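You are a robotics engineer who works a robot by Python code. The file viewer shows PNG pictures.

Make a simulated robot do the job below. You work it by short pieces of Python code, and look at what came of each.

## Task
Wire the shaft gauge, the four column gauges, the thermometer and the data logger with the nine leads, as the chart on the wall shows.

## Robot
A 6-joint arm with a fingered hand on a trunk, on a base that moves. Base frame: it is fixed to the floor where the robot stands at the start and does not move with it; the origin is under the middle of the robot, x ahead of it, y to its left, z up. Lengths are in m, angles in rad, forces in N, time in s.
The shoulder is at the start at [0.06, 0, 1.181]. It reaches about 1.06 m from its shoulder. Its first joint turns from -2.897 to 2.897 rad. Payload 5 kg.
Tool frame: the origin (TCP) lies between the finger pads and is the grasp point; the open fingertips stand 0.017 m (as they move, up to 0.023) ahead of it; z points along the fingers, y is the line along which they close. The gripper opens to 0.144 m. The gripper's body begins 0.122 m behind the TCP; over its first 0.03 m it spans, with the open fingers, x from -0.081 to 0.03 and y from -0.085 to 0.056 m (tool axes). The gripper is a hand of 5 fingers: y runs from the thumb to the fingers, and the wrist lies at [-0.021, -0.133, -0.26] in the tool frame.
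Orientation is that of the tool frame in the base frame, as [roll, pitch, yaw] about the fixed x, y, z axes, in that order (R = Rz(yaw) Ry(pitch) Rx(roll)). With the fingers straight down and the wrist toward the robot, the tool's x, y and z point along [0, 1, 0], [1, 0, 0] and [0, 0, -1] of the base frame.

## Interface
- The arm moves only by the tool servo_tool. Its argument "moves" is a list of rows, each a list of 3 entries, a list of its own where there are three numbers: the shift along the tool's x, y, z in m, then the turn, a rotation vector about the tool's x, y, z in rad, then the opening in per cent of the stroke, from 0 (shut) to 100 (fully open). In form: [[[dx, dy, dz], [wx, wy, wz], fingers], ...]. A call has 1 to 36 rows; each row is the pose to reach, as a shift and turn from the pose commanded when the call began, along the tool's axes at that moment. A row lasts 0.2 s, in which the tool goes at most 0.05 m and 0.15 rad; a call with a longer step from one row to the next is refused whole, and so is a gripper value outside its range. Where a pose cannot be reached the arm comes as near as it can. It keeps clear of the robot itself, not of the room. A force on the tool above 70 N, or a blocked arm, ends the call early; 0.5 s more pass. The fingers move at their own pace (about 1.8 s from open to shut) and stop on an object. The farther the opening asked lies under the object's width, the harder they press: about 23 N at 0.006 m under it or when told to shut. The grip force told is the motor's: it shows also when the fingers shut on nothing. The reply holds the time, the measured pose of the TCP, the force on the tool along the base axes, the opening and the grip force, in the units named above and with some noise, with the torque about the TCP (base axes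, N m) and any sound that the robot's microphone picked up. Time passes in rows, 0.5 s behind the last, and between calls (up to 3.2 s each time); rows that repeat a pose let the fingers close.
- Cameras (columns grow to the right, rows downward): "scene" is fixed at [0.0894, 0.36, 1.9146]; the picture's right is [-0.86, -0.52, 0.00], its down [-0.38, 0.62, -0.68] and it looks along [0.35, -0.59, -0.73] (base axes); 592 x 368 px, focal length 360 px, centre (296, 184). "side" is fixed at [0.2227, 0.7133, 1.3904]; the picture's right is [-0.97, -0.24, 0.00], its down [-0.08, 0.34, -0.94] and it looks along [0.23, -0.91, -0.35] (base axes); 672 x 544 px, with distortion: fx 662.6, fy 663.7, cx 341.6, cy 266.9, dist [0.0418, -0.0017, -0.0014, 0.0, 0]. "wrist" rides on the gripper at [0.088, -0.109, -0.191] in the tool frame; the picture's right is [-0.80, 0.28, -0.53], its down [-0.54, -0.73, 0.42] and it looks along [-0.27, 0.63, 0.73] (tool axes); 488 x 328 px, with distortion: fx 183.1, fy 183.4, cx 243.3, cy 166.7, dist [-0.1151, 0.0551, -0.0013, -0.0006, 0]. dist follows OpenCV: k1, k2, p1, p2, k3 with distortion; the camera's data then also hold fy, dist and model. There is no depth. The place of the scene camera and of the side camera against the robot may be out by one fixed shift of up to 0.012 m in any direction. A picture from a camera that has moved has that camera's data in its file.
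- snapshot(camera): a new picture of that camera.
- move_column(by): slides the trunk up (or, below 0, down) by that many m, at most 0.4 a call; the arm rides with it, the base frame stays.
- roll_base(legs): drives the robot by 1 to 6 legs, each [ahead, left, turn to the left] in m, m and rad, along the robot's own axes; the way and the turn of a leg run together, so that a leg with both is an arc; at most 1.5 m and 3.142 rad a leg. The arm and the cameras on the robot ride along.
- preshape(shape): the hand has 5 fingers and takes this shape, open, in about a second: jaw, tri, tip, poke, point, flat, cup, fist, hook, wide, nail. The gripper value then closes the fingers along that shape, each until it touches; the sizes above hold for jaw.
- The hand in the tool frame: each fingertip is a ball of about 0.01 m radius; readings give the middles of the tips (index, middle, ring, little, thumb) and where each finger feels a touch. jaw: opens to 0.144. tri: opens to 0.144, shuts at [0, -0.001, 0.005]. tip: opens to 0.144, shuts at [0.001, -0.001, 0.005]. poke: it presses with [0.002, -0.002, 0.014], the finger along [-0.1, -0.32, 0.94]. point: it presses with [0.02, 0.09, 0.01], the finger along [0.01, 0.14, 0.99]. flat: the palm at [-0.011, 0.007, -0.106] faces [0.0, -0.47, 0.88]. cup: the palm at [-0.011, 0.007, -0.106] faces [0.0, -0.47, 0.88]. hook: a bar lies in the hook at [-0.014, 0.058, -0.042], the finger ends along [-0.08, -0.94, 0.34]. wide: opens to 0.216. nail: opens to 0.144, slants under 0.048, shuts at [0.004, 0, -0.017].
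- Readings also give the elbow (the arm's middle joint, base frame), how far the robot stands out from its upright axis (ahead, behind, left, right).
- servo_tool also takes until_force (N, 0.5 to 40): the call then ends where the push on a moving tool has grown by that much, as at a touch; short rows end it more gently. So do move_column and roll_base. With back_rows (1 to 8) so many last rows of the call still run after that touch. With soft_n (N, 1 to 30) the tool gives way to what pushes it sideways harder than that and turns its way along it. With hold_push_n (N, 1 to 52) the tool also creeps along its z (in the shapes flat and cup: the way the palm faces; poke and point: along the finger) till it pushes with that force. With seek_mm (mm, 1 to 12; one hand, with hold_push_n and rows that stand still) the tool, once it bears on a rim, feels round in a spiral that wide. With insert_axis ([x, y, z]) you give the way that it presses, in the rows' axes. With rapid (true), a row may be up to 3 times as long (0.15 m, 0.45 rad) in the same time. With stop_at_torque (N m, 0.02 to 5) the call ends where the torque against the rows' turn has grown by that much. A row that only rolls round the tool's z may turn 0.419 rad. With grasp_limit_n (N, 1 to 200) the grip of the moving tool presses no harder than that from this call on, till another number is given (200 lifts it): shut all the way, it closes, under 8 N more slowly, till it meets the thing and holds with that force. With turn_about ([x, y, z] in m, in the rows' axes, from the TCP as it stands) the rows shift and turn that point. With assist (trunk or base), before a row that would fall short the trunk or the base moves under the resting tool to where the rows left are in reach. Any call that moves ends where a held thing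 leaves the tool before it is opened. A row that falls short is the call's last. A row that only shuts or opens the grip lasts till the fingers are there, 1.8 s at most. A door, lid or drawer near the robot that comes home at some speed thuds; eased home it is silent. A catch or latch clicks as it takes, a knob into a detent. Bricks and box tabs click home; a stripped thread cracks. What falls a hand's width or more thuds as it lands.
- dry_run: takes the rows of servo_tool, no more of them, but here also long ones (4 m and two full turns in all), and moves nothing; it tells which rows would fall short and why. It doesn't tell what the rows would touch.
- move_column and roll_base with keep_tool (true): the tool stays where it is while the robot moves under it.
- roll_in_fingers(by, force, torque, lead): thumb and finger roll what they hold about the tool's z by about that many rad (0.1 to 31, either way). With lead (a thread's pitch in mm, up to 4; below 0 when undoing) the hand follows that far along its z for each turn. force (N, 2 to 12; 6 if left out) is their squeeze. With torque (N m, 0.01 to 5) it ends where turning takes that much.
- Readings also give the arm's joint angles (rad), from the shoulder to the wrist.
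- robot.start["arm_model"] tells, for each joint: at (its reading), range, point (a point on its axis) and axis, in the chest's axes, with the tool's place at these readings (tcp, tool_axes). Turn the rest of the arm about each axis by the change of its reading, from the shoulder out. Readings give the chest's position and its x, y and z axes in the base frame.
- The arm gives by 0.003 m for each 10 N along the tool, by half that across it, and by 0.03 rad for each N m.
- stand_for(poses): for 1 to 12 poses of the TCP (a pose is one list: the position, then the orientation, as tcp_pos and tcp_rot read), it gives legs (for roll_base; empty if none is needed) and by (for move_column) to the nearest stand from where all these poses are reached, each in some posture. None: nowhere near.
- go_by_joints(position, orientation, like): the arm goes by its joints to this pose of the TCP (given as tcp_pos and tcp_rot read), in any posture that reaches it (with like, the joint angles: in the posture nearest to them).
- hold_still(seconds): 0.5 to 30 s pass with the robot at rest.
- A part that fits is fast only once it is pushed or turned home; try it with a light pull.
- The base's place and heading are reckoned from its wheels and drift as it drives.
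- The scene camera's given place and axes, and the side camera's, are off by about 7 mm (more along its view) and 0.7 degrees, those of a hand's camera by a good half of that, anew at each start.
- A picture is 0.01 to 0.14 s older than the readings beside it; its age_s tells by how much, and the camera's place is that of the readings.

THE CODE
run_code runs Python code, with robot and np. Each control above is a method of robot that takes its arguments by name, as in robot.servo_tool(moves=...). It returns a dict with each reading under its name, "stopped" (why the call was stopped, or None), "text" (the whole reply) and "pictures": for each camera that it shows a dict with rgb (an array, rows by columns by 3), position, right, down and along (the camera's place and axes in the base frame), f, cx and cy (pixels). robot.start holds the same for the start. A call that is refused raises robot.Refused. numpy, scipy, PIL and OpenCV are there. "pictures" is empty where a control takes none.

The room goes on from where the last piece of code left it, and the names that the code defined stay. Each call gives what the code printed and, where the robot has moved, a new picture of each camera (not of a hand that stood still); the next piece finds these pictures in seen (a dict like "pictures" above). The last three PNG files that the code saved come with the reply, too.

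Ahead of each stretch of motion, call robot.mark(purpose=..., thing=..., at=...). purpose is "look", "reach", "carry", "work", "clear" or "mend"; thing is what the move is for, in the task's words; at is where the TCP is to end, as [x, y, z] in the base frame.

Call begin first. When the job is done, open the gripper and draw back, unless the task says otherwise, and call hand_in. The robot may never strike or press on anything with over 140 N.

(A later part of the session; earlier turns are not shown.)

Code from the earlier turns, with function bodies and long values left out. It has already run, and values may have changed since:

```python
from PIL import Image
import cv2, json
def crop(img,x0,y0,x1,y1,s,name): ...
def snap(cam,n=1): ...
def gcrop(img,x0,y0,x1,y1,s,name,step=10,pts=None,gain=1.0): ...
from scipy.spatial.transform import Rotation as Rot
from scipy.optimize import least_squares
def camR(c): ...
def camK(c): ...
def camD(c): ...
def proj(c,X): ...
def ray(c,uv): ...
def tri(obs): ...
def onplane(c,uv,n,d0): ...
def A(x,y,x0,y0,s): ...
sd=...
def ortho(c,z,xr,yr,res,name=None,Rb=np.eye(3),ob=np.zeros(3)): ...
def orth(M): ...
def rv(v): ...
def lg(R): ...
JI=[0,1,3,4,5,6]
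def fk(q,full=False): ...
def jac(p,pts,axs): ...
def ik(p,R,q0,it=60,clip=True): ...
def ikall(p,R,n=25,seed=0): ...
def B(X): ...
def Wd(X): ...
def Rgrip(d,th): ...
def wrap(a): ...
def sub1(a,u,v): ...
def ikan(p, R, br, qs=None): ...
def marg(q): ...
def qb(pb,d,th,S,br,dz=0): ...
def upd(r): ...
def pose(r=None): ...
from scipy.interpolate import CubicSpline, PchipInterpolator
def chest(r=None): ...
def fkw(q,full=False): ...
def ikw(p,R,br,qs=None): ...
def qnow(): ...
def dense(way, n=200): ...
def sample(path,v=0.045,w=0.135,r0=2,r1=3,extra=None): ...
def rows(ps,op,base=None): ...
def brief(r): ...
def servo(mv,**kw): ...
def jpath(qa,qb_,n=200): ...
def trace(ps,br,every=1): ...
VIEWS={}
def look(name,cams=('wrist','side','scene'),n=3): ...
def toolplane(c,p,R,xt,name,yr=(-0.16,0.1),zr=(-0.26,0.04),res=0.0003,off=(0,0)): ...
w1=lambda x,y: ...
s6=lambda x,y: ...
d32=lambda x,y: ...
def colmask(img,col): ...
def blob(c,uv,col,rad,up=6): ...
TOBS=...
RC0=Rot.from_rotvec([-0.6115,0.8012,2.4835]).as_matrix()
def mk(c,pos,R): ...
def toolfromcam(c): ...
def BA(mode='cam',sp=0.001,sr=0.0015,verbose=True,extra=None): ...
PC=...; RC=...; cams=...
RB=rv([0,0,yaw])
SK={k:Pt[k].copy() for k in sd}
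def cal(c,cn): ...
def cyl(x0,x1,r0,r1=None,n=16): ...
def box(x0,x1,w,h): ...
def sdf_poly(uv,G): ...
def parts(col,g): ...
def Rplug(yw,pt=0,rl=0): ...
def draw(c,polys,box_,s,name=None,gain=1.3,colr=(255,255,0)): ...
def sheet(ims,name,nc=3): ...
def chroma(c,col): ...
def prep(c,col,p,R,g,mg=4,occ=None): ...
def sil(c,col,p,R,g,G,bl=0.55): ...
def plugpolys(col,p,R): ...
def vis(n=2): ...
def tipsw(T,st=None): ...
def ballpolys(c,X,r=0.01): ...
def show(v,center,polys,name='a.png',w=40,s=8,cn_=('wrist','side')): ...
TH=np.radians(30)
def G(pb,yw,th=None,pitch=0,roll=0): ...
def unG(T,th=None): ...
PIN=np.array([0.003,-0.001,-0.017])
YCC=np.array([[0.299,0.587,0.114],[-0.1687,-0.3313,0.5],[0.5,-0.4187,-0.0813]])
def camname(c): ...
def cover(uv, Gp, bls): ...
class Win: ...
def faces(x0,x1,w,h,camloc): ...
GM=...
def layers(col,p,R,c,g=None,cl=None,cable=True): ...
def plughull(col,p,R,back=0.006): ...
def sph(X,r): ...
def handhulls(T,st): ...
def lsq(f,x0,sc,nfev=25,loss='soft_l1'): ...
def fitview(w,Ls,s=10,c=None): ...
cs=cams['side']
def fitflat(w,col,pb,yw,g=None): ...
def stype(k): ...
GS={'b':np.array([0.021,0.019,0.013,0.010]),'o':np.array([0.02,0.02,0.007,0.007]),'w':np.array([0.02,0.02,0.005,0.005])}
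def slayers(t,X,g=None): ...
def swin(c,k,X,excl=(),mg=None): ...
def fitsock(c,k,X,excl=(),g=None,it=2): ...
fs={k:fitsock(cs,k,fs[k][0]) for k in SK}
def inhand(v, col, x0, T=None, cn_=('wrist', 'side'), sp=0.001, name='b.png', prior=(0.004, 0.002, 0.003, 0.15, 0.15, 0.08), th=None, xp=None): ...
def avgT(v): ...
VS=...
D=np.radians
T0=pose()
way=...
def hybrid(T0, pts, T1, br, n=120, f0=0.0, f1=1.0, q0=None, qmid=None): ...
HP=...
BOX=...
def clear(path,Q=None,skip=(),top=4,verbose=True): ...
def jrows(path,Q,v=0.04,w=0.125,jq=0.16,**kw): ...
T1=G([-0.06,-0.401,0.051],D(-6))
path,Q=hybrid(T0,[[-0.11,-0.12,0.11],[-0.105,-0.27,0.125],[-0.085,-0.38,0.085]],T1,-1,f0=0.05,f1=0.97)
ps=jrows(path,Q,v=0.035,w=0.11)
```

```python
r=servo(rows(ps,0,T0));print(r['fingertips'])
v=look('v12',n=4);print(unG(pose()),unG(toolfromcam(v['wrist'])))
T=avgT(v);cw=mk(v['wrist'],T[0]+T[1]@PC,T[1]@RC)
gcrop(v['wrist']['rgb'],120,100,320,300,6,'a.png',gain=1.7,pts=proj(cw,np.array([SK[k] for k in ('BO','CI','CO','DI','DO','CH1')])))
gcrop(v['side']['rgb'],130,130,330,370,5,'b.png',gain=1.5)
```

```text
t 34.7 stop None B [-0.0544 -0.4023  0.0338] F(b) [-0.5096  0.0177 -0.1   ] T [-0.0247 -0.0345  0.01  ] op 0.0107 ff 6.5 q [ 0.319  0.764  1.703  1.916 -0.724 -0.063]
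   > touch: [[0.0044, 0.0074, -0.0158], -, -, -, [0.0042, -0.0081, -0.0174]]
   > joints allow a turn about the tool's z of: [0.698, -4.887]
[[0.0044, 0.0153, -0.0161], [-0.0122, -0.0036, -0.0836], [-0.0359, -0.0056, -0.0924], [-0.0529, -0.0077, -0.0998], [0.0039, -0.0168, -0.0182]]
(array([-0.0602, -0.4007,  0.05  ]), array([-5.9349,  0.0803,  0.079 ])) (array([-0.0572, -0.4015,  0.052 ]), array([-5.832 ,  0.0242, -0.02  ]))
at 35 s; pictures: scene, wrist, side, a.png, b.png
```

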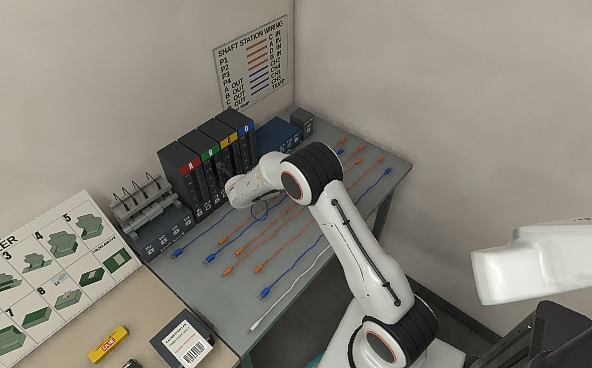

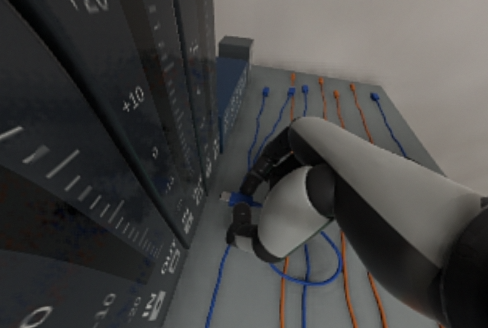

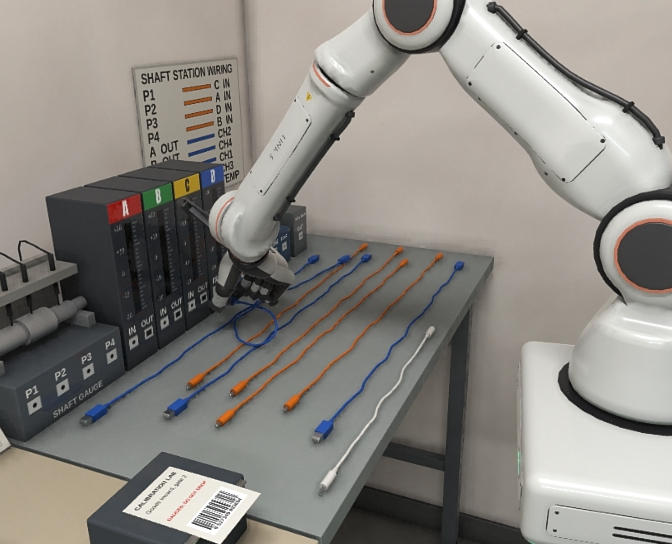

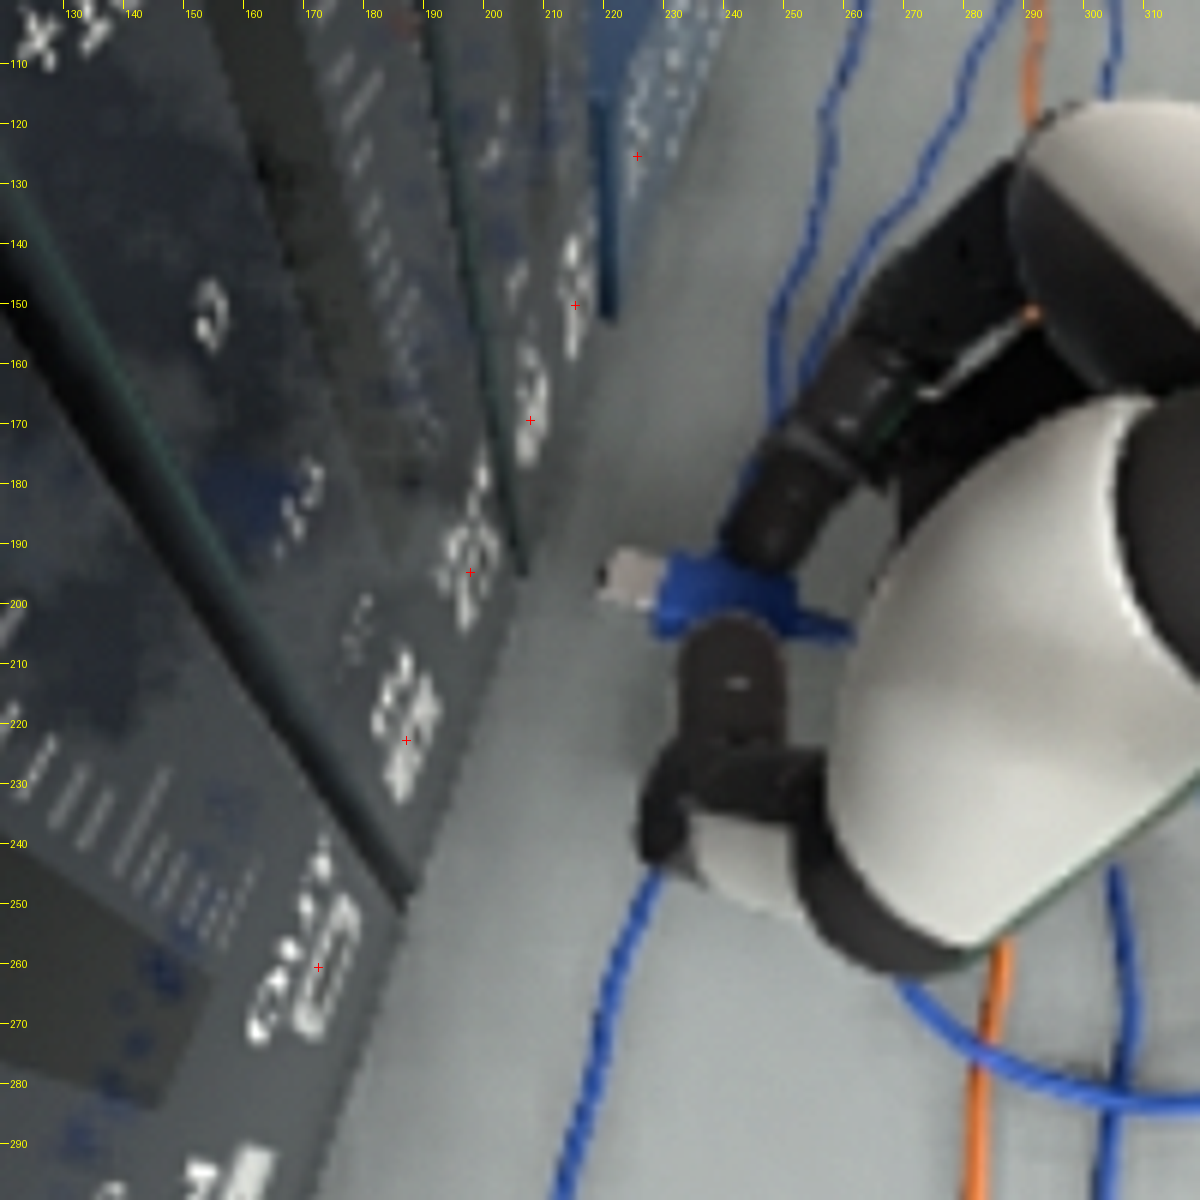

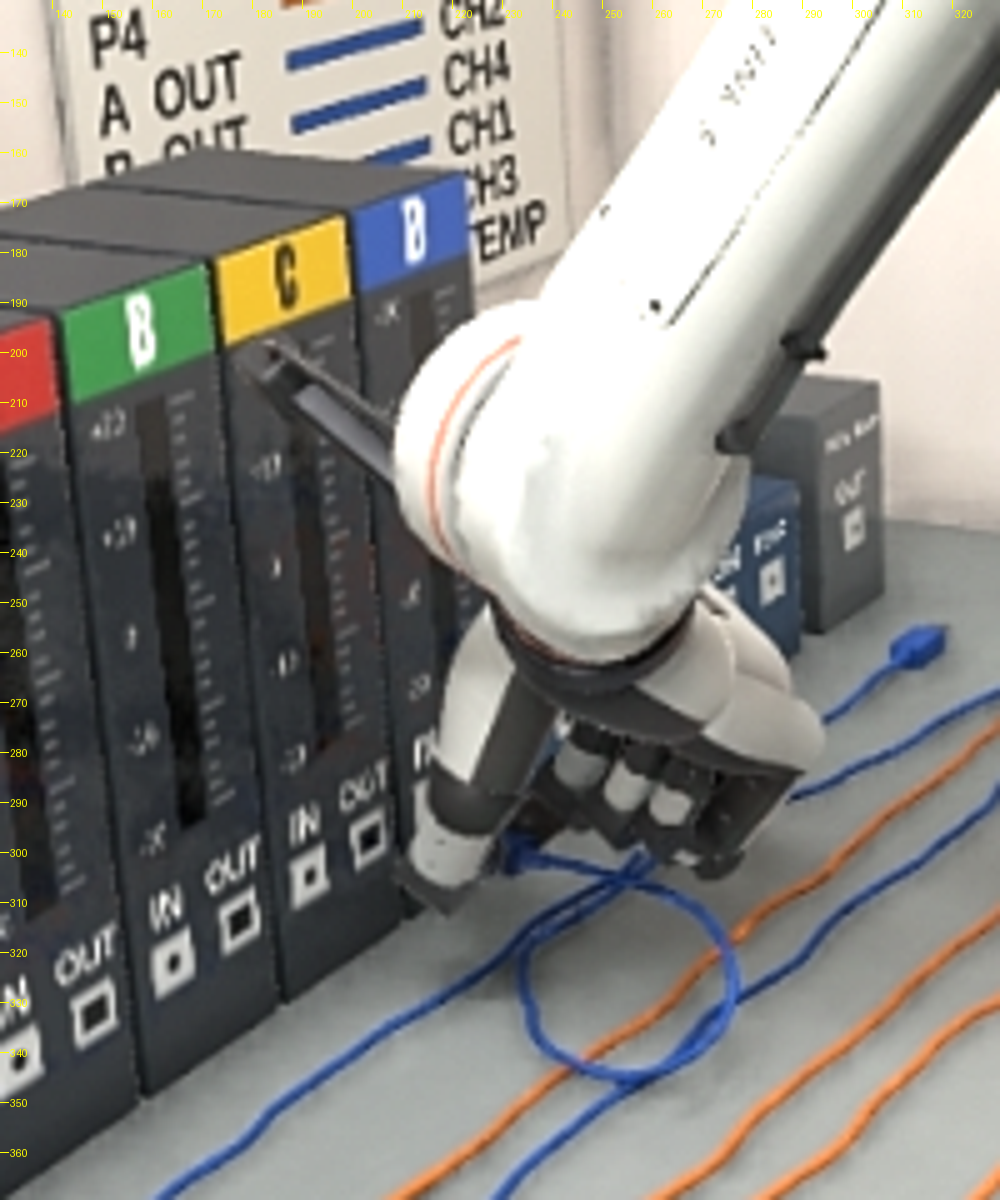

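```python
def rect(c,vr,hr,res=0.0004,u=0):
    vs=np.arange(vr[0],vr[1],-res);hs=np.arange(hr[1],hr[0],-res);Hh,Vv=np.meshgrid(hs,vs,indexing='ij')
    uv=proj(c,Wd(np.c_[np.full(Hh.size,u),Vv.ravel(),Hh.ravel()])).astype(np.float32).reshape(Hh.shape+(2,))
    return cv2.remap(c['rgb'],uv[...,0],uv[...,1],cv2.INTER_CUBIC)
def rectim(c,vr,hr,res=0.0004,gain=1.4):
    from PIL import ImageDraw
    I=Image.fromarray(np.clip(rect(c,vr,hr,res)*gain,0,255).astype(np.uint8));d=ImageDraw.Draw(I)
    for k,vv in VS.items():
        x=(vr[0]-vv)/res;y=(hr[1]-0.044)/res;d.line([x-4,y,x+4,y],fill=(255,0,0));d.line([x,y-4,x,y+4],fill=(255,0,0))
    for h in np.arange(0,hr[1],0.01): d.line([0,(hr[1]-h)/res,8,(hr[1]-h)/res],fill=(255,255,0));d.text((10,(hr[1]-h)/res-5),'%.2f'%h,fill=(255,255,0))
    return I
sheet([rectim(cs,(0.04,-0.42),(-0.01,0.09),0.00033),rectim(cs,(-0.4,-0.86),(-0.01,0.09),0.00033),rectim(cw,(-0.14,-0.6),(-0.01,0.09),0.00033),rectim(cal(VIEWS['v9']['wrist'],'wrist'),(0.04,-0.42),(-0.01,0.09),0.00033)],'a.png',1)
sheet([rectim(cs,(-0.17,-0.51),(-0.01,0.29),0.0005),rectim(cw,(-0.17,-0.51),(-0.01,0.29),0.0005,2)],'b.png',2)
gcrop(VIEWS['v12']['wrist']['rgb'],200,20,420,150,6,'c.png',gain=1.6)
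```

```text
at 35 s; pictures: a.png, b.png, c.png
```

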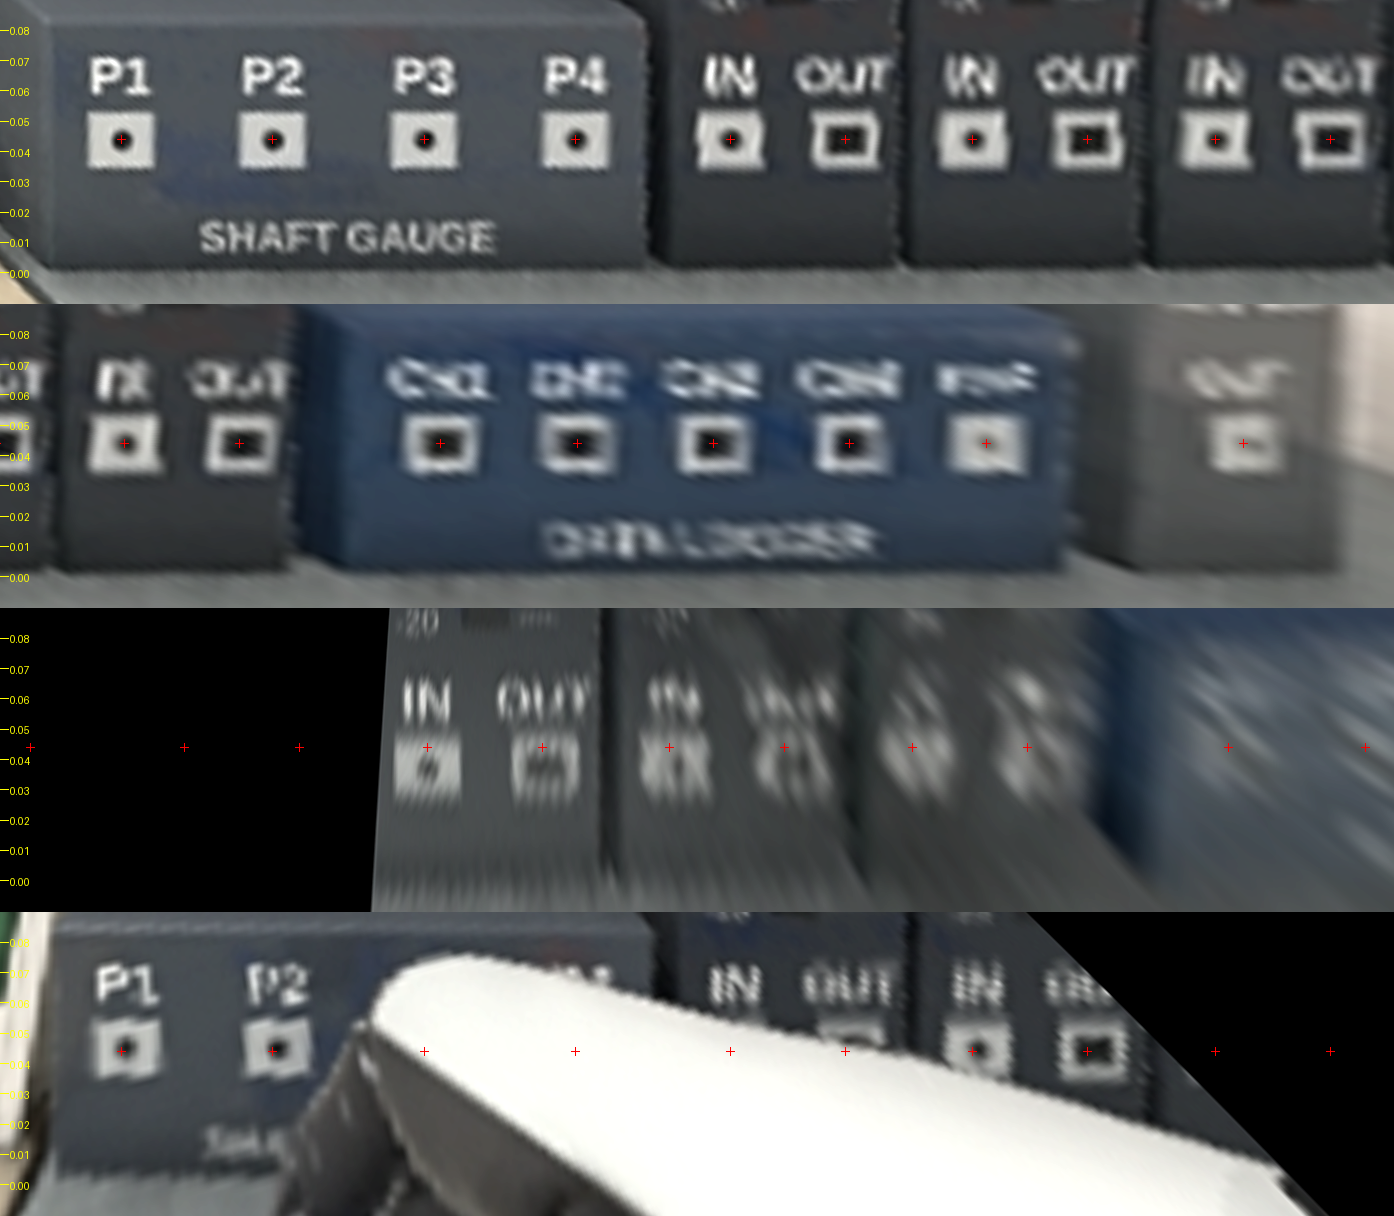

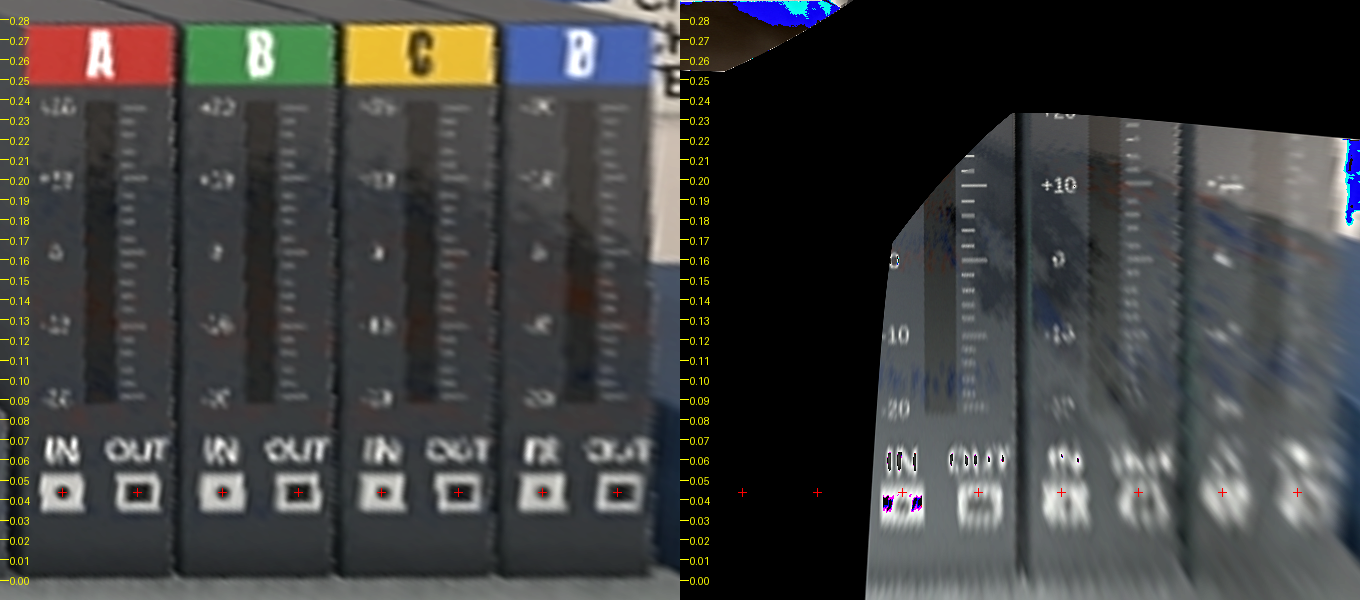

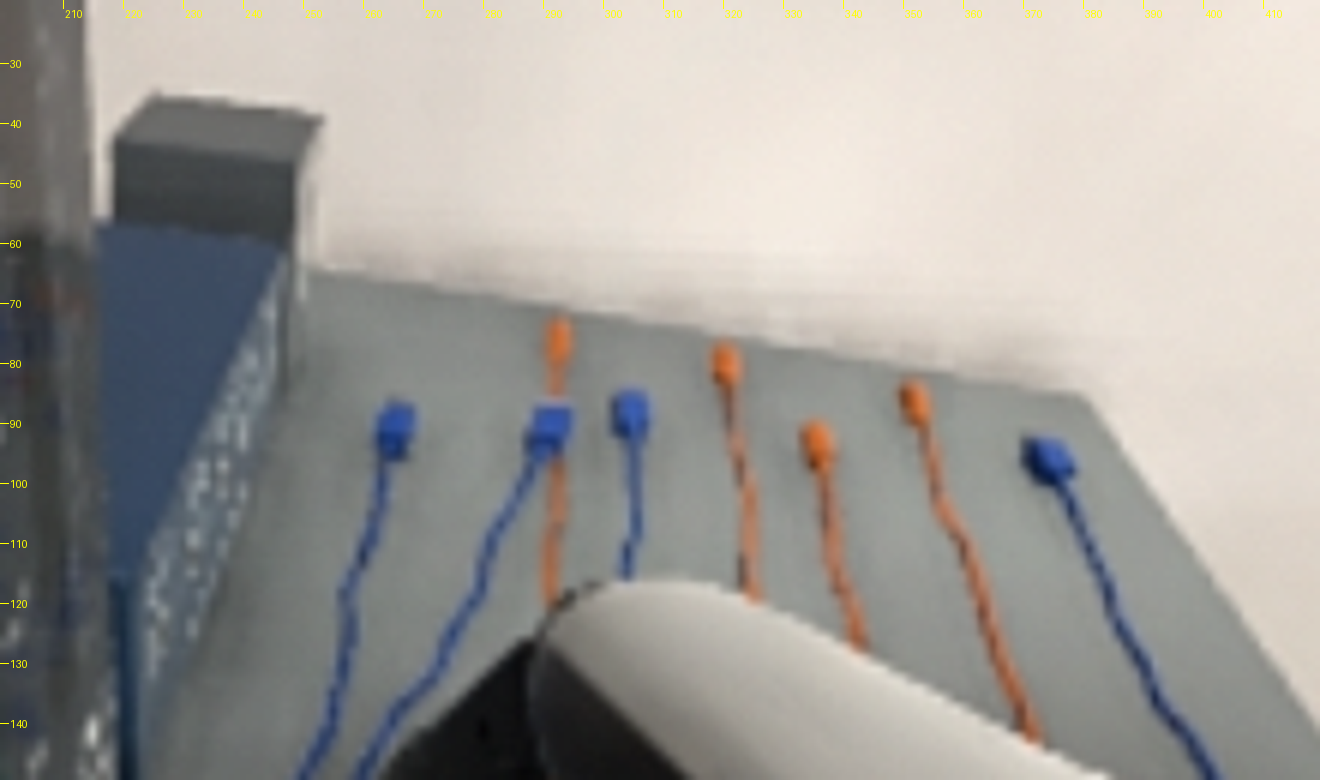

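```python
from PIL import ImageFont, ImageDraw
import glob
fonts=[f for f in glob.glob('/usr/share/fonts/**/*.ttf',recursive=True)];print([f for f in fonts if 'Bold' in f][:12])
def getfont():
    for key in ('LiberationSans-Bold.ttf','DejaVuSans-Bold.ttf'):
        for f in fonts:
            if f.endswith(key): return ImageFont.truetype(f,120)
    return ImageFont.load_default(120)
FONT=getfont();print(FONT.getname())
TR=0.00025;TV0=0.05;TH0=0.29
HS=0.044
def build_tex(items):
    tex=np.zeros((int(0.3/TR),int(0.92/TR)),np.float32)
    def put(img,vc,hc,w,h,val):
        sx=w/TR/img.shape[1];sy=h/TR/img.shape[0]
        im=cv2.GaussianBlur(img.astype(np.float32),(0,0),max(0.4/sx,0.3),sigmaY=max(0.4/sy,0.3),borderType=cv2.BORDER_CONSTANT) if min(sx,sy)<0.8 else img.astype(np.float32)
        cx=(TV0-vc)/TR;cy=(TH0-hc)/TR;x0=int(cx-w/TR/2)-3;y0=int(cy-h/TR/2)-3;nx=int(w/TR)+8;ny=int(h/TR)+8
        M=np.array([[sx,0,cx-x0-sx*(img.shape[1]-1)/2],[0,sy,cy-y0-sy*(img.shape[0]-1)/2]])
        a=cv2.warpAffine(im,M,(nx,ny),flags=cv2.INTER_LINEAR);sl=tex[y0:y0+ny,x0:x0+nx];sl[:]=sl*(1-a)+a*val
    disc=(np.hypot(*(np.mgrid[:60,:60]-29.5))<30).astype(np.float32)
    for kind,vc,hc,w,h,val in items:
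        if kind=='#': img=np.ones((max(int(h/TR),1),max(int(w/TR),1)))
        elif kind=='@': img=disc
        else:
            I=Image.new('L',(1400,200));ImageDraw.Draw(I).text((10,10),kind,font=FONT,fill=255,stroke_width=0 if 'Bold' in str(FONT.getname()) else 3);img=np.array(I.crop(I.getbbox()))/255.
        put(img,vc,hc,w,h,val)
    return cv2.GaussianBlur(tex,(0,0),1.0)
LAY=dict(hl=0.0648,t0=0.091,dt=0.007275,tv=-0.011,nv=0.022,nh=0.0)
def layout():
    it=[];ft={}
    for k,vv in VS.items():
        t_=stype(k);it.append(('#',vv,HS,0.022,0.018,1.0))
        it.append(('#',vv,HS,0.0132,0.0098,-0.25) if t_=='b' else ('@',vv,HS,0.0066 if t_=='o' else 0.0045,0.0066 if t_=='o' else 0.0045,-0.25))
        tx,w=(k,0.02) if k[0]=='P' else ('IN',0.0165) if k[1:]=='I' else ('OUT',0.031) if k[1:]=='O' or k=='RT' else (k,0.033)
        it.append((tx,vv,LAY['hl'],w,0.0115,1.1));ft[k]=(vv,0.053,0.019,0.024)
    it.append(('SHAFT GAUGE',-0.075,0.0113,0.098,0.0095,0.9));it.append(('DATA LOGGER',-0.6355,0.0118,0.11,0.0105,0.9))
    for i,nm in enumerate('ABCD'):
        vc=-0.22-0.08*i;it.append(('#',vc,0.164,0.015,0.152,-0.1))
        for j in range(21):
            ln=0.013 if j%5==0 else 0.006;it.append(('#',vc+LAY['tv']-ln/2,LAY['t0']+j*LAY['dt'],ln,0.001,0.9))
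        for j,(tx,w) in enumerate([('-20',0.0145),('-10',0.0145),('0',0.0045),('+10',0.017),('+20',0.017)]):
            h=LAY['t0']+5*j*LAY['dt'];it.append((tx,vc+LAY['nv'],h+LAY['nh'],w,0.007,0.8));ft[nm+'n%d'%j]=(vc+LAY['nv'],h,0.0125,0.011)
            if 0<j<4: ft[nm+'t%d'%j]=(vc-0.018,h,0.0105,0.018)
    return it,ft
its,FT=layout();TEX=build_tex(its)
_RAY={}
def rays(c,S=3):
    n=camname(c)
    if n not in _RAY:
        Hh,Ww=c['rgb'].shape[:2];X,Y=np.meshgrid((np.arange(Ww*S)+0.5)/S-0.5,(np.arange(Hh*S)+0.5)/S-0.5)
        p=cv2.undistortPointsIter(np.c_[X.ravel(),Y.ravel()].reshape(-1,1,2),camK(c),camD(c),None,None,(3,30,1e-9)).reshape(Hh*S,Ww*S,2);_RAY[n]=np.dstack([p,np.ones(p.shape[:2])]).astype(np.float32)
    return _RAY[n]
def rendface(c,S=3):
    d=rays(c,S)@(RB.T@camR(c)).T.astype(np.float32);o=B(c['position'])
    with np.errstate(all='ignore'): t=np.where(d[...,0]>1e-4,-o[0]/d[...,0],1e3)
    mx=np.clip((TV0-(o[1]+t*d[...,1]))/TR,-9,9000).astype(np.float32);my=np.clip((TH0-(o[2]+t*d[...,2]))/TR,-9,9000).astype(np.float32)
    im=cv2.remap(TEX,mx,my,cv2.INTER_LINEAR);im=cv2.GaussianBlur(im,(0,0),0.5*S)
    return cv2.resize(im,c['rgb'].shape[1::-1],interpolation=cv2.INTER_AREA)
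PALM=np.array([[285,122],[300,113],[325,114],[400,152],[487,190],[487,327],[445,327],[385,290],[352,250],[335,222],[300,245],[283,265],[262,260],[250,225],[258,195],[285,165],[288,145]])
def occmask(c,hulls=(),colour=True):
    m=np.zeros(c['rgb'].shape[:2],np.uint8)
    if camname(c)=='wrist': cv2.fillPoly(m,[PALM.astype(np.int32)],1)
    for h in hulls:
        if ((h-c['position'])@c['along']).min()>0.01: cv2.fillConvexPoly(m,cv2.convexHull(np.clip(proj(c,h),-2000,2000).round().astype(np.int32)),1)
    if colour:
        f=c['rgb'].astype(np.float32);s=f.sum(2)+30;m|=(((f[...,2]-f[...,1])/s>0.15)|((f[...,0]-f[...,2])/s>0.2)).astype(np.uint8)
    return cv2.dilate(m,np.ones((5,5),np.uint8))>0
def matchface(c,occ,keys=None,search=0,mincc=0.8):
    R_=rendface(c);f=c['f32'] if 'f32' in c else c['rgb'].astype(np.float32);Y=cv2.GaussianBlur((f@YCC[0]).astype(np.float32),(0,0),0.5);R_=cv2.GaussianBlur(R_,(0,0),0.5)
    Hh,Ww=Y.shape;out={}
    for k,(vv,hh,a,b) in FT.items():
        if keys is not None and k not in keys: continue
        X=Wd([[0,vv+sa*a,hh+sb*b] for sa,sb in((1,1),(1,-1),(-1,-1),(-1,1))]);Z=(X-c['position'])@camR(c)
        if Z[:,2].min()<0.01 or (np.hypot(Z[:,0],Z[:,1])/Z[:,2]).max()>1.65: continue
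        uv=proj(c,X);m=np.zeros(Y.shape,np.uint8);cv2.fillConvexPoly(m,(uv*16).round().astype(np.int32),1,shift=4);n0=max(m.sum(),abs(cv2.contourArea(uv.astype(np.float32))))
        m[:3]=0;m[-3:]=0;m[:,:3]=0;m[:,-3:]=0;ys,xs=np.nonzero((m>0)&~occ)
        if len(xs)<25 or len(xs)<0.6*n0: continue
        y=Y[ys,xs];Bs=np.c_[np.ones(len(xs)),(xs-xs.mean())/10,(ys-ys.mean())/10];Pj=np.linalg.pinv(Bs)
        hp=lambda z:z-Bs@(Pj@z);y=hp(y)
        smp=lambda d:hp(cv2.remap(R_,(xs-d[0]).astype(np.float32)[None],(ys-d[1]).astype(np.float32)[None],cv2.INTER_CUBIC)[0])
        ncc=lambda t:(t@y)/(np.linalg.norm(t)*np.linalg.norm(y)+1e-9)
        d=np.zeros(2)
        if search: d=max([np.array([i,j],float) for i in range(-search,search+1) for j in range(-search,search+1)],key=lambda d:ncc(smp(d)))
        for it in range(8):
            t=smp(d);g=(t@y)/(t@t+1e-9);J=np.c_[g*(smp(d+[0.25,0])-smp(d-[0.25,0]))*2,g*(smp(d+[0,0.25])-smp(d-[0,0.25]))*2,t]
            s=np.linalg.lstsq(J,y-g*t,rcond=None)[0];d=d+np.clip(s[:2],-0.5,0.5)
        t=smp(d);cc=ncc(t)
        if cc<mincc or np.abs(d).max()>search+2.5: continue
        e=y-t*(t@y)/(t@t);Cv=np.linalg.inv(J.T@J+1e-9*np.eye(3))[:2,:2]*(e@e/len(e))*6+np.eye(2)*0.08**2
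        Xc=np.array([0,vv,hh]);Jp=(proj(c,Wd([Xc+[0,1e-4,0],Xc+[0,0,1e-4]]))-proj(c,Wd(Xc))).T/1e-4
        Cv+=Jp@Jp.T*(0.00015 if k in VS else 0.0005)**2
        out[k]=(Xc,proj(c,Wd(Xc))[0]+d,np.linalg.cholesky(np.linalg.inv(Cv)).T,cc,d,np.linalg.solve(Jp,d))
    return out
m=matchface(cs,occmask(cs,colour=False),mincc=0.6)
for k,o in m.items(): print(k,round(o[3],2),(o[5]*1000).round(1),end='; ')
im=np.clip(rendface(cw)*170+50,0,255).astype(np.uint8)
Image.fromarray(np.concatenate([np.dstack([im]*3)[:,:260],np.clip(cw['rgb'][:,:260]*1.6,0,255).astype(np.uint8)],1)).resize((1560,984),Image.BICUBIC).save('a.png')
```

```text
[]
('Aileron', 'Regular')
P1 0.93 [ 0.3 -0.1]; P2 0.97 [ 0. -0.]; P3 0.97 [0. 0.]; P4 0.98 [-0.1  0. ]; AI 0.97 [ 0.1 -0. ]; AO 0.96 [-0.1 -0. ]; BI 0.98 [0.1 0. ]; BO 0.96 [-0.1  0. ]; CI 0.98 [-0.1 -0. ]; CO 0.95 [-0.5 -0. ]; DI 0.95 [0.1 0.1]; DO 0.93 [-0.7 -0. ]; CH1 0.92 [-0.  0.]; CH2 0.94 [0.1 0.1]; CH3 0.94 [0.3 0.1]; CH4 0.94 [-0.1  0. ]; TEMP 0.95 [0.1 0.1]; RT 0.94 [ 0.2 -0.1]; An0 0.88 [ 0.4 -0. ]; An1 0.8 [0.5 0.1]; At1 0.93 [0.3 0.2]; An2 0.96 [ 0.1 -0. ]; At2 0.92 [0.3 0.3]; An3 0.88 [0.2 1.1]; At3 0.89 [0.4 0.3]; An4 0.88 [-0.3 -0.3]; Bn0 0.89 [0.3 0.1]; Bn1 0.88 [-0.3 -0.2]; Bt1 0.92 [0.2 0.3]; Bn2 0.95 [-0.3  0.4]; Bt2 0.93 [0.2 0.4]; Bn3 0.86 [-0.3  0.2]; Bt3 0.88 [0.2 0.4]; Bn4 0.81 [-0.2  0. ]; Cn0 0.84 [-1.3 -0.1]; Cn1 0.86 [ 0.5 -0.1]; Ct1 0.92 [0.1 0.4]; Cn2 0.91 [-1.1 -0.1]; Ct2 0.92 [0.2 0.4]; Cn3 0.88 [-0.5  0.4]; Ct3 0.89 [0.2 0.5]; Cn4 0.78 [0.  0.2]; Dn0 0.94 [-1.  0.]; Dn1 0.91 [0.2 0.2]; Dt1 0.91 [-0.2  0.4]; Dn2 0.94 [-1.4 -0.4]; Dt2 0.84 [0.4 0.4]; Dn3 0.85 [-0.6  0.8]; Dt3 0.9 [-0.   0.6]; Dn4 0.87 [0.5 0.6];
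at 35 s; pictures: a.png
```

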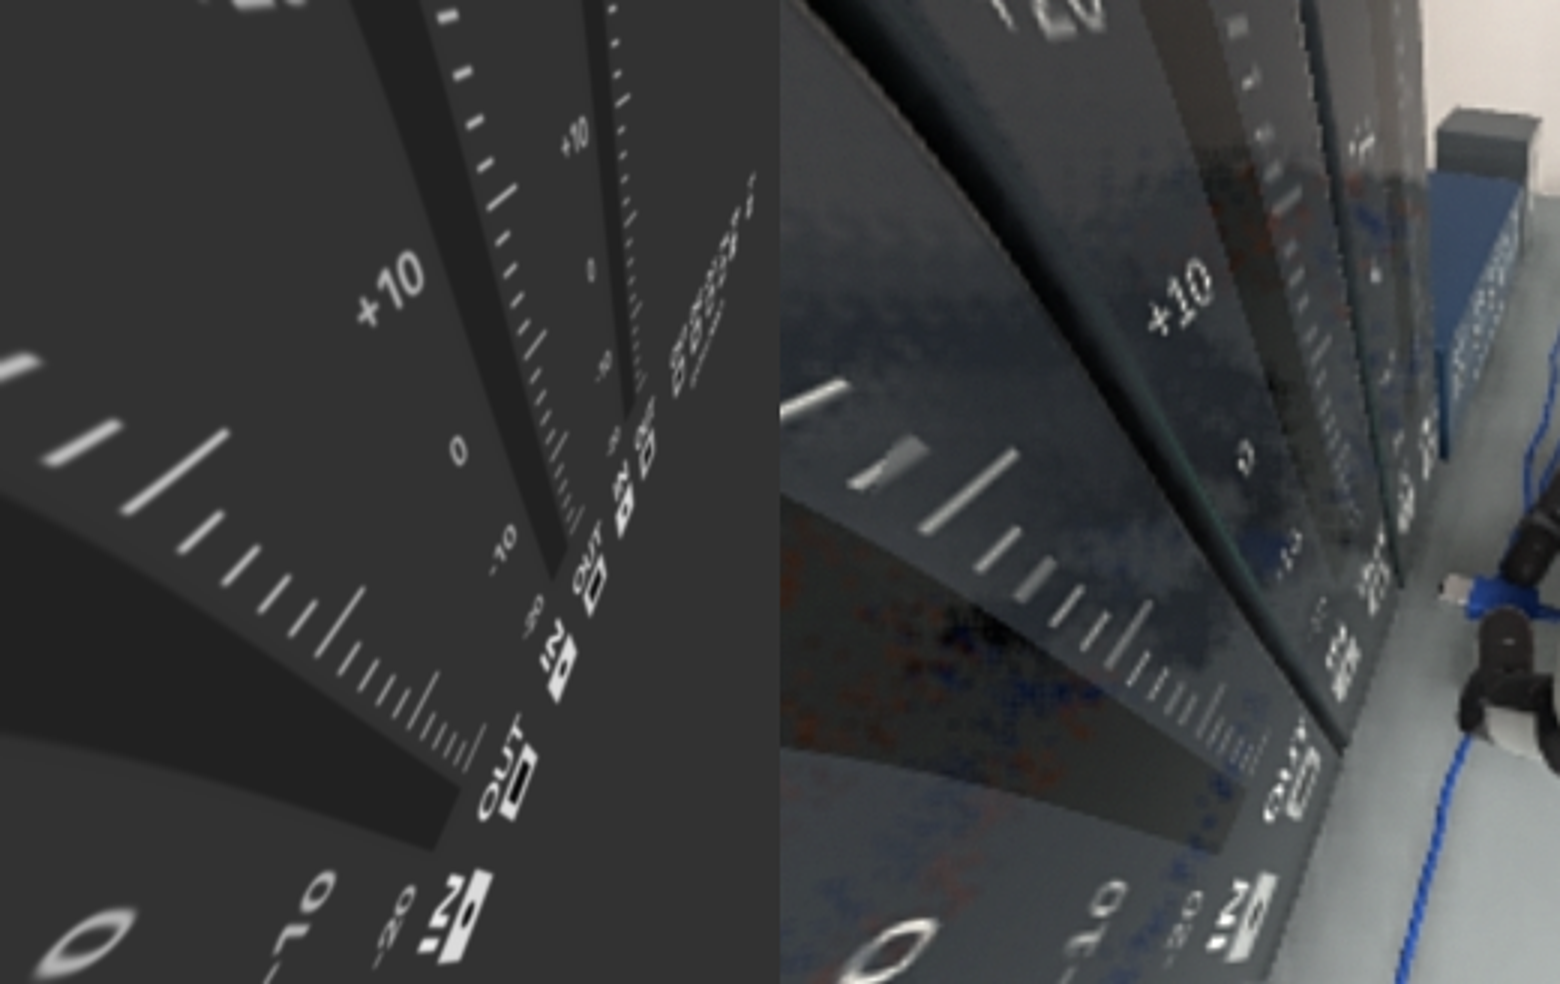

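```python
LAY.update(t0=0.0911,dt=0.0073,tv=-0.0108);its,FT=layout();TEX=build_tex(its)
SK={k:Wd([0,v_,HS]) for k,v_ in VS.items()}
# mean place of the camera's report against the TCP reading
dp=[];dr=[]
for k,v in VIEWS.items():
    p,R=pose(v['st']);dp.append((v['wrist']['position']-p)@R);dr.append(lg(R.T@camR(v['wrist'])@RC0.T))
print(np.mean(dp,0),np.std(dp,0),np.mean(dr,0),np.std(dr,0))
PC0=np.mean(dp,0);RC0=rv(np.mean(dr,0))@RC0
OFF=np.zeros(6);CEN=Wd([-0.1,-0.3,0.1])
def r2w(T,off=None):
    o=OFF if off is None else off;Q=rv(o[3:]);return CEN+Q@(T[0]-CEN)+o[:3],Q@T[1]
def w2r(T):
    Q=rv(OFF[3:]);return CEN+Q.T@(T[0]-CEN-OFF[:3]),Q.T@T[1]
def wcam(c,T): return mk(c,T[0]+T[1]@PC,T[1]@RC)
def pert(T,d): return T[0]+d[:3],rv(d[3:6])@T[1]
def fres(c,m,du=0):
    if not m: return np.zeros(0)
    X=np.array([o[0]+[du*(k not in VS),0,0] for k,o in m.items()]);e=proj(c,Wd(X))-np.array([o[1] for o in m.values()])
    return np.einsum('nij,nj->ni',np.array([o[2] for o in m.values()]),e).ravel()
DU=0.
def locate(v,T0=None,sp=0.0012,sr=0.0015,verbose=True,first=3,extra=()):
    T0=T0 or r2w(avgT(v));d=np.zeros(6);hh=lambda T:handhulls(T,v['st'])+list(extra)
    for it,(se,cc) in enumerate([(first,0.7),(1,0.7),(0,0.72)]):
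        T=pert(T0,d);c=wcam(v['wrist'],T);m=matchface(c,occmask(c,hh(T)),search=se,mincc=cc)
        s=least_squares(lambda d:np.r_[fres(wcam(v['wrist'],pert(T0,d)),m,DU)*(0.4 if it==0 else 1),d[:3]/sp,d[3:]/sr],d,x_scale=0.001,loss='soft_l1');d=s.x
    sg=np.sqrt(np.diag(np.linalg.inv(s.jac.T@s.jac)))
    if verbose: print('locate n',len(m),'shift(b) mm',(d[:3]@RB*1000).round(1),'rot mrad',(d[3:]@RB*1000).round(1),'sg',(sg*1000).round(1),'cost',round(s.cost,1))
    v['T']=pert(T0,d);v['m']=m;return v['T']
for k in VIEWS:
    if k!='v0': print(k,end=' ');locate(VIEWS[k],sp=0.002,sr=0.002)
MS=matchface(cs,occmask(cs,colour=False),mincc=0.7)
```

```text
[ 0.0861 -0.1076 -0.1921] [0.0013 0.0009 0.001 ] [ 0.     -0.0002 -0.0007] [0.0011 0.0014 0.001 ]
v1 locate n 41 shift(b) mm [-0.3 -0.9  0.6] rot mrad [-2.7 -0.7 -0.2] sg [0.6 0.5 0.6 1.2 1.7 1.2] cost 40.2
v2 locate n 9 shift(b) mm [-0.7  1.1  0.4] rot mrad [-4.5  1.   0.9] sg [0.3 0.3 0.4 2.2 2.8 1.9] cost 4.0
v3 locate n 9 shift(b) mm [0.7 1.1 1. ] rot mrad [-2.5  0.5  0.7] sg [0.3 0.3 0.4 1.8 2.2 1.8] cost 2.2
v4 locate n 9 shift(b) mm [ 0.   1.2 -0.1] rot mrad [-3.8  0.6  0.4] sg [0.4 0.3 0.4 1.8 2.4 1.7] cost 3.1
v5 locate n 9 shift(b) mm [0.7 1.4 0.4] rot mrad [-3.9  0.5  0.7] sg [0.4 0.2 0.4 1.9 2.3 1.8] cost 2.8
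v6 locate n 10 shift(b) mm [0.7 0.8 1.2] rot mrad [-3.5  1.   0.9] sg [0.4 0.3 0.5 2.  2.6 1.7] cost 5.1
v7 locate n 7 shift(b) mm [0.7 1.4 0.7] rot mrad [-3.   0.5  1.2] sg [0.4 0.3 0.4 2.1 2.3 2. ] cost 2.0
v8 locate n 7 shift(b) mm [1.  0.8 0.1] rot mrad [-2.6  0.5  0. ] sg [0.5 0.3 0.4 1.9 2.2 1.8] cost 2.9
v9 locate n 8 shift(b) mm [-0.2  1.6  0.7] rot mrad [-2.5  0.6  0.3] sg [0.4 0.2 0.4 1.4 2.1 1.6] cost 2.2
v10 locate n 8 shift(b) mm [1.3 1.2 0.4] rot mrad [-2.7  0.6  0.5] sg [0.4 0.2 0.4 1.4 2.2 1.6] cost 2.5
v11 locate n 7 shift(b) mm [1.  0.9 0.8] rot mrad [-2.8  0.7  0.6] sg [0.4 0.3 0.5 2.  2.3 1.8] cost 2.9
v12 locate n 21 shift(b) mm [1.2 0.4 1.8] rot mrad [ 6.1  3.6 -0.9] sg [0.1 0.1 0.2 1.7 1.3 0.9] cost 15.6
at 35 s; pictures: none, as the robot has not moved
```

```python
cs0=cs;csc0=cams['scene']
TOUCH=[('v4',[-0.008,-0.0272,0.0158]),('v9',[-0.0026,-0.0169,-0.0063])]
WT=[('v2',0,(242.6,190.2),0.5),('v2',4,(231.6,222.4),0.8),('v9',0,(247.0,185.2),0.5),('v9',4,(240.0,213.5),0.6),('v7',0,(247.8,184.3),0.5),('v7',4,(239.7,218.2),0.6)]
def BA2(vn):
    global OFF,PC,RC,DU,cs,HT
    PCa,RCa=PC.copy(),RC.copy();Tr={k:avgT(VIEWS[k]) for k in vn}
    def un(x):
        T={k:pert(r2w(Tr[k],x[:6]),x[20+6*i:26+6*i]) for i,k in enumerate(vn)}
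        return T,PCa+x[6:9],rv(x[9:12])@RCa,mk(cs0,cs0['position']+x[12:15],rv(x[15:18])@camR(cs0))
    def res(x):
        T,pc,Rc,c_=un(x);W_=lambda k:mk(VIEWS[k]['wrist'],T[k][0]+T[k][1]@pc,T[k][1]@Rc)
        r=[fres(W_(k),VIEWS[k]['m'],x[18])*0.8 for k in vn]+[fres(c_,MS,x[18])]
        for k,fi,uv,s in WT: r.append((proj(W_(k),tipsw(T[k],VIEWS[k]['st'])[fi])[0]-uv)/s)
        for k,cn,fi,uv,s in TOBS:
            if cn=='side': r.append((proj(c_,tipsw(T[k],VIEWS[k]['st'])[fi])[0]-uv)/s)
        for k,t in TOUCH: r.append([(B(T[k][0]+T[k][1]@t)[2]-x[19])/0.0003])
        r+=[x[:3]/0.005,x[3:5]/0.002,[x[5]/0.005],(pc-PC0)/0.004,lg(Rc@RC0.T)/0.007,x[12:15]/0.004,x[15:18]/0.004,[x[18]/0.0005,(x[19]-0.0008)/0.001],(x[20:].reshape(-1,6)/np.array([0.0008]*3+[0.0011]*3)).ravel()]
        return np.concatenate(r)
    s=least_squares(res,np.r_[OFF,np.zeros(14+6*len(vn))],x_scale=0.001,loss='soft_l1');x=s.x
    sg=np.sqrt(np.diag(np.linalg.inv(s.jac.T@s.jac)))
    T,PC,RC,cs=un(x);OFF=x[:6];DU=x[18];HT=x[19];cams['side']=cs
    print('cost',s.cost,'OFF',OFF*1000,'PC',PC,'dRC',x[9:12]*1000,'side',x[12:18]*1000,'DU,HT',x[18:20]*1000);print('sg',(sg[:20]*1000).round(1))
    print((x[20:].reshape(-1,6)*1000).round(1))
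    for k in vn: VIEWS[k]['T']=T[k]
vn=[k for k in VIEWS if k!='v0']
BA2(vn)
def inhand2(v,col,x0,cn_=('wrist','side'),**kw):
    return inhand(v,col,x0,T=v['T'],cn_=cn_,sp=0.0003,**kw)
def plugpose(T,x,th=None):
    Rg=T[1]@Rgrip((1,0),TH if th is None else th).T
    return T[0]+T[1]@PIN+Rg@x[:3],Rg@rv([0,0,x[3]])@rv([0,-x[4],0])@rv([x[5],0,0])
def report(T,x,col,k):
    p,R=plugpose(T,x);e=Rot.from_matrix(RB.T@R).as_euler('ZYX');tip=B(p+R[:,0]*GM[col][3])-[0,VS[k],HS]
    print('tip-socket mm',(tip*1000).round(1),'yaw,pitch,roll',np.degrees([e[0],-e[1],e[2]]).round(1));return tip
x10,_=inhand2(VIEWS['v10'],'b',[0.019,0,-0.006,0.1,0,0],name=None);print(B(plugpose(VIEWS['v10']['T'],x10)[0]))
x11,_=inhand2(VIEWS['v11'],'b',[0.019,0,-0.006,0.1,0,0],name=None)
x12,_=inhand2(VIEWS['v12'],'b',x11,cn_=('wrist',),prior=(0.001,0.001,0.0005,0.1,0.1,0.05),name='a.png');report(VIEWS['v12']['T'],x12,'b','CO')
x12,_=inhand2(VIEWS['v12'],'b',x11,prior=(0.001,0.001,0.0005,0.1,0.1,0.05),name='b.png');report(VIEWS['v12']['T'],x12,'b','CO')
```

```text
cost 77.87793182301496 OFF [0.8866 0.8008 0.7406 0.6185 0.2593 2.1459] PC [ 0.0865 -0.1111 -0.1958] dRC [ 3.7541 -3.6926  4.6896] side [ 0.0988 -0.2622  0.9624  0.455   0.8685  0.2607] DU,HT [-0.0147 -1.0313]
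sg [0.5 0.5 0.8 1.2 1.5 2.1 0.5 0.6 0.8 1.5 1.3 2.1 1.2 0.4 1.3 0.6 1.4 0.6 0.1 0.9]
[[-0.5 -0.9  0.4  0.1 -0.8  0.2]
 [-0.9  0.2 -0.2 -0.2  0.2 -0. ]
 [ 0.2  0.1  0.2  0.2 -0.1 -0.1]
 [-0.4  0.2 -0.8 -0.4 -0.1 -0.1]
 [ 0.1  0.3 -0.2 -0.2  0.1  0.2]
 [ 0.2 -0.2  0.6 -0.3  0.1  0.2]
 [ 0.3  0.3 -0.  -0.   0.1  0.2]
 [ 0.1 -0.2 -0.5  0.2  0.1 -0.3]
 [-0.7  0.7  0.1  0.5  0.2  0.1]
 [ 0.7  0.  -0.3  0.2  0.   0.3]
 [ 0.5 -0.1  0.1  0.1 -0.  -0.1]
 [ 0.1 -0.6  0.7  0.3  0.3 -0.5]]
in hand [ 0.0185  0.0011 -0.0053] [ 8.4  2.2 -3.2] shift [ 0.     -0.0001  0.0003] sg [0.0001 0.0001 0.0003] [0.3 0.3 0.7] cost 993
[-0.1101 -0.0257  0.0045]
in hand [ 0.0185  0.001  -0.0057] [ 6.1  1.8 -1. ] shift [ 0.     -0.0001  0.0001] sg [0.0001 0.0001 0.0002] [0.3 0.3 0.7] cost 1095
in hand [ 0.0182  0.0009 -0.0058] [ 5.6  0.7 -1.1] shift [0. 0. 0.] sg [0.0001 0.0001 0.0002] [0.7 1.2 0.9] cost 370
tip-socket mm [-27.7  -2.7   2.3] yaw,pitch,roll [-0.2  0.7 -1. ]
in hand [ 0.0182  0.001  -0.0057] [ 5.1 -0.8 -0.6] shift [0.0001 0.     0.    ] sg [0.0001 0.0001 0.0002] [0.3 0.4 0.9] cost 383
tip-socket mm [-27.7  -2.6   2. ] yaw,pitch,roll [-0.7 -0.7 -0.5]
at 35 s; pictures: a.png, b.png
```

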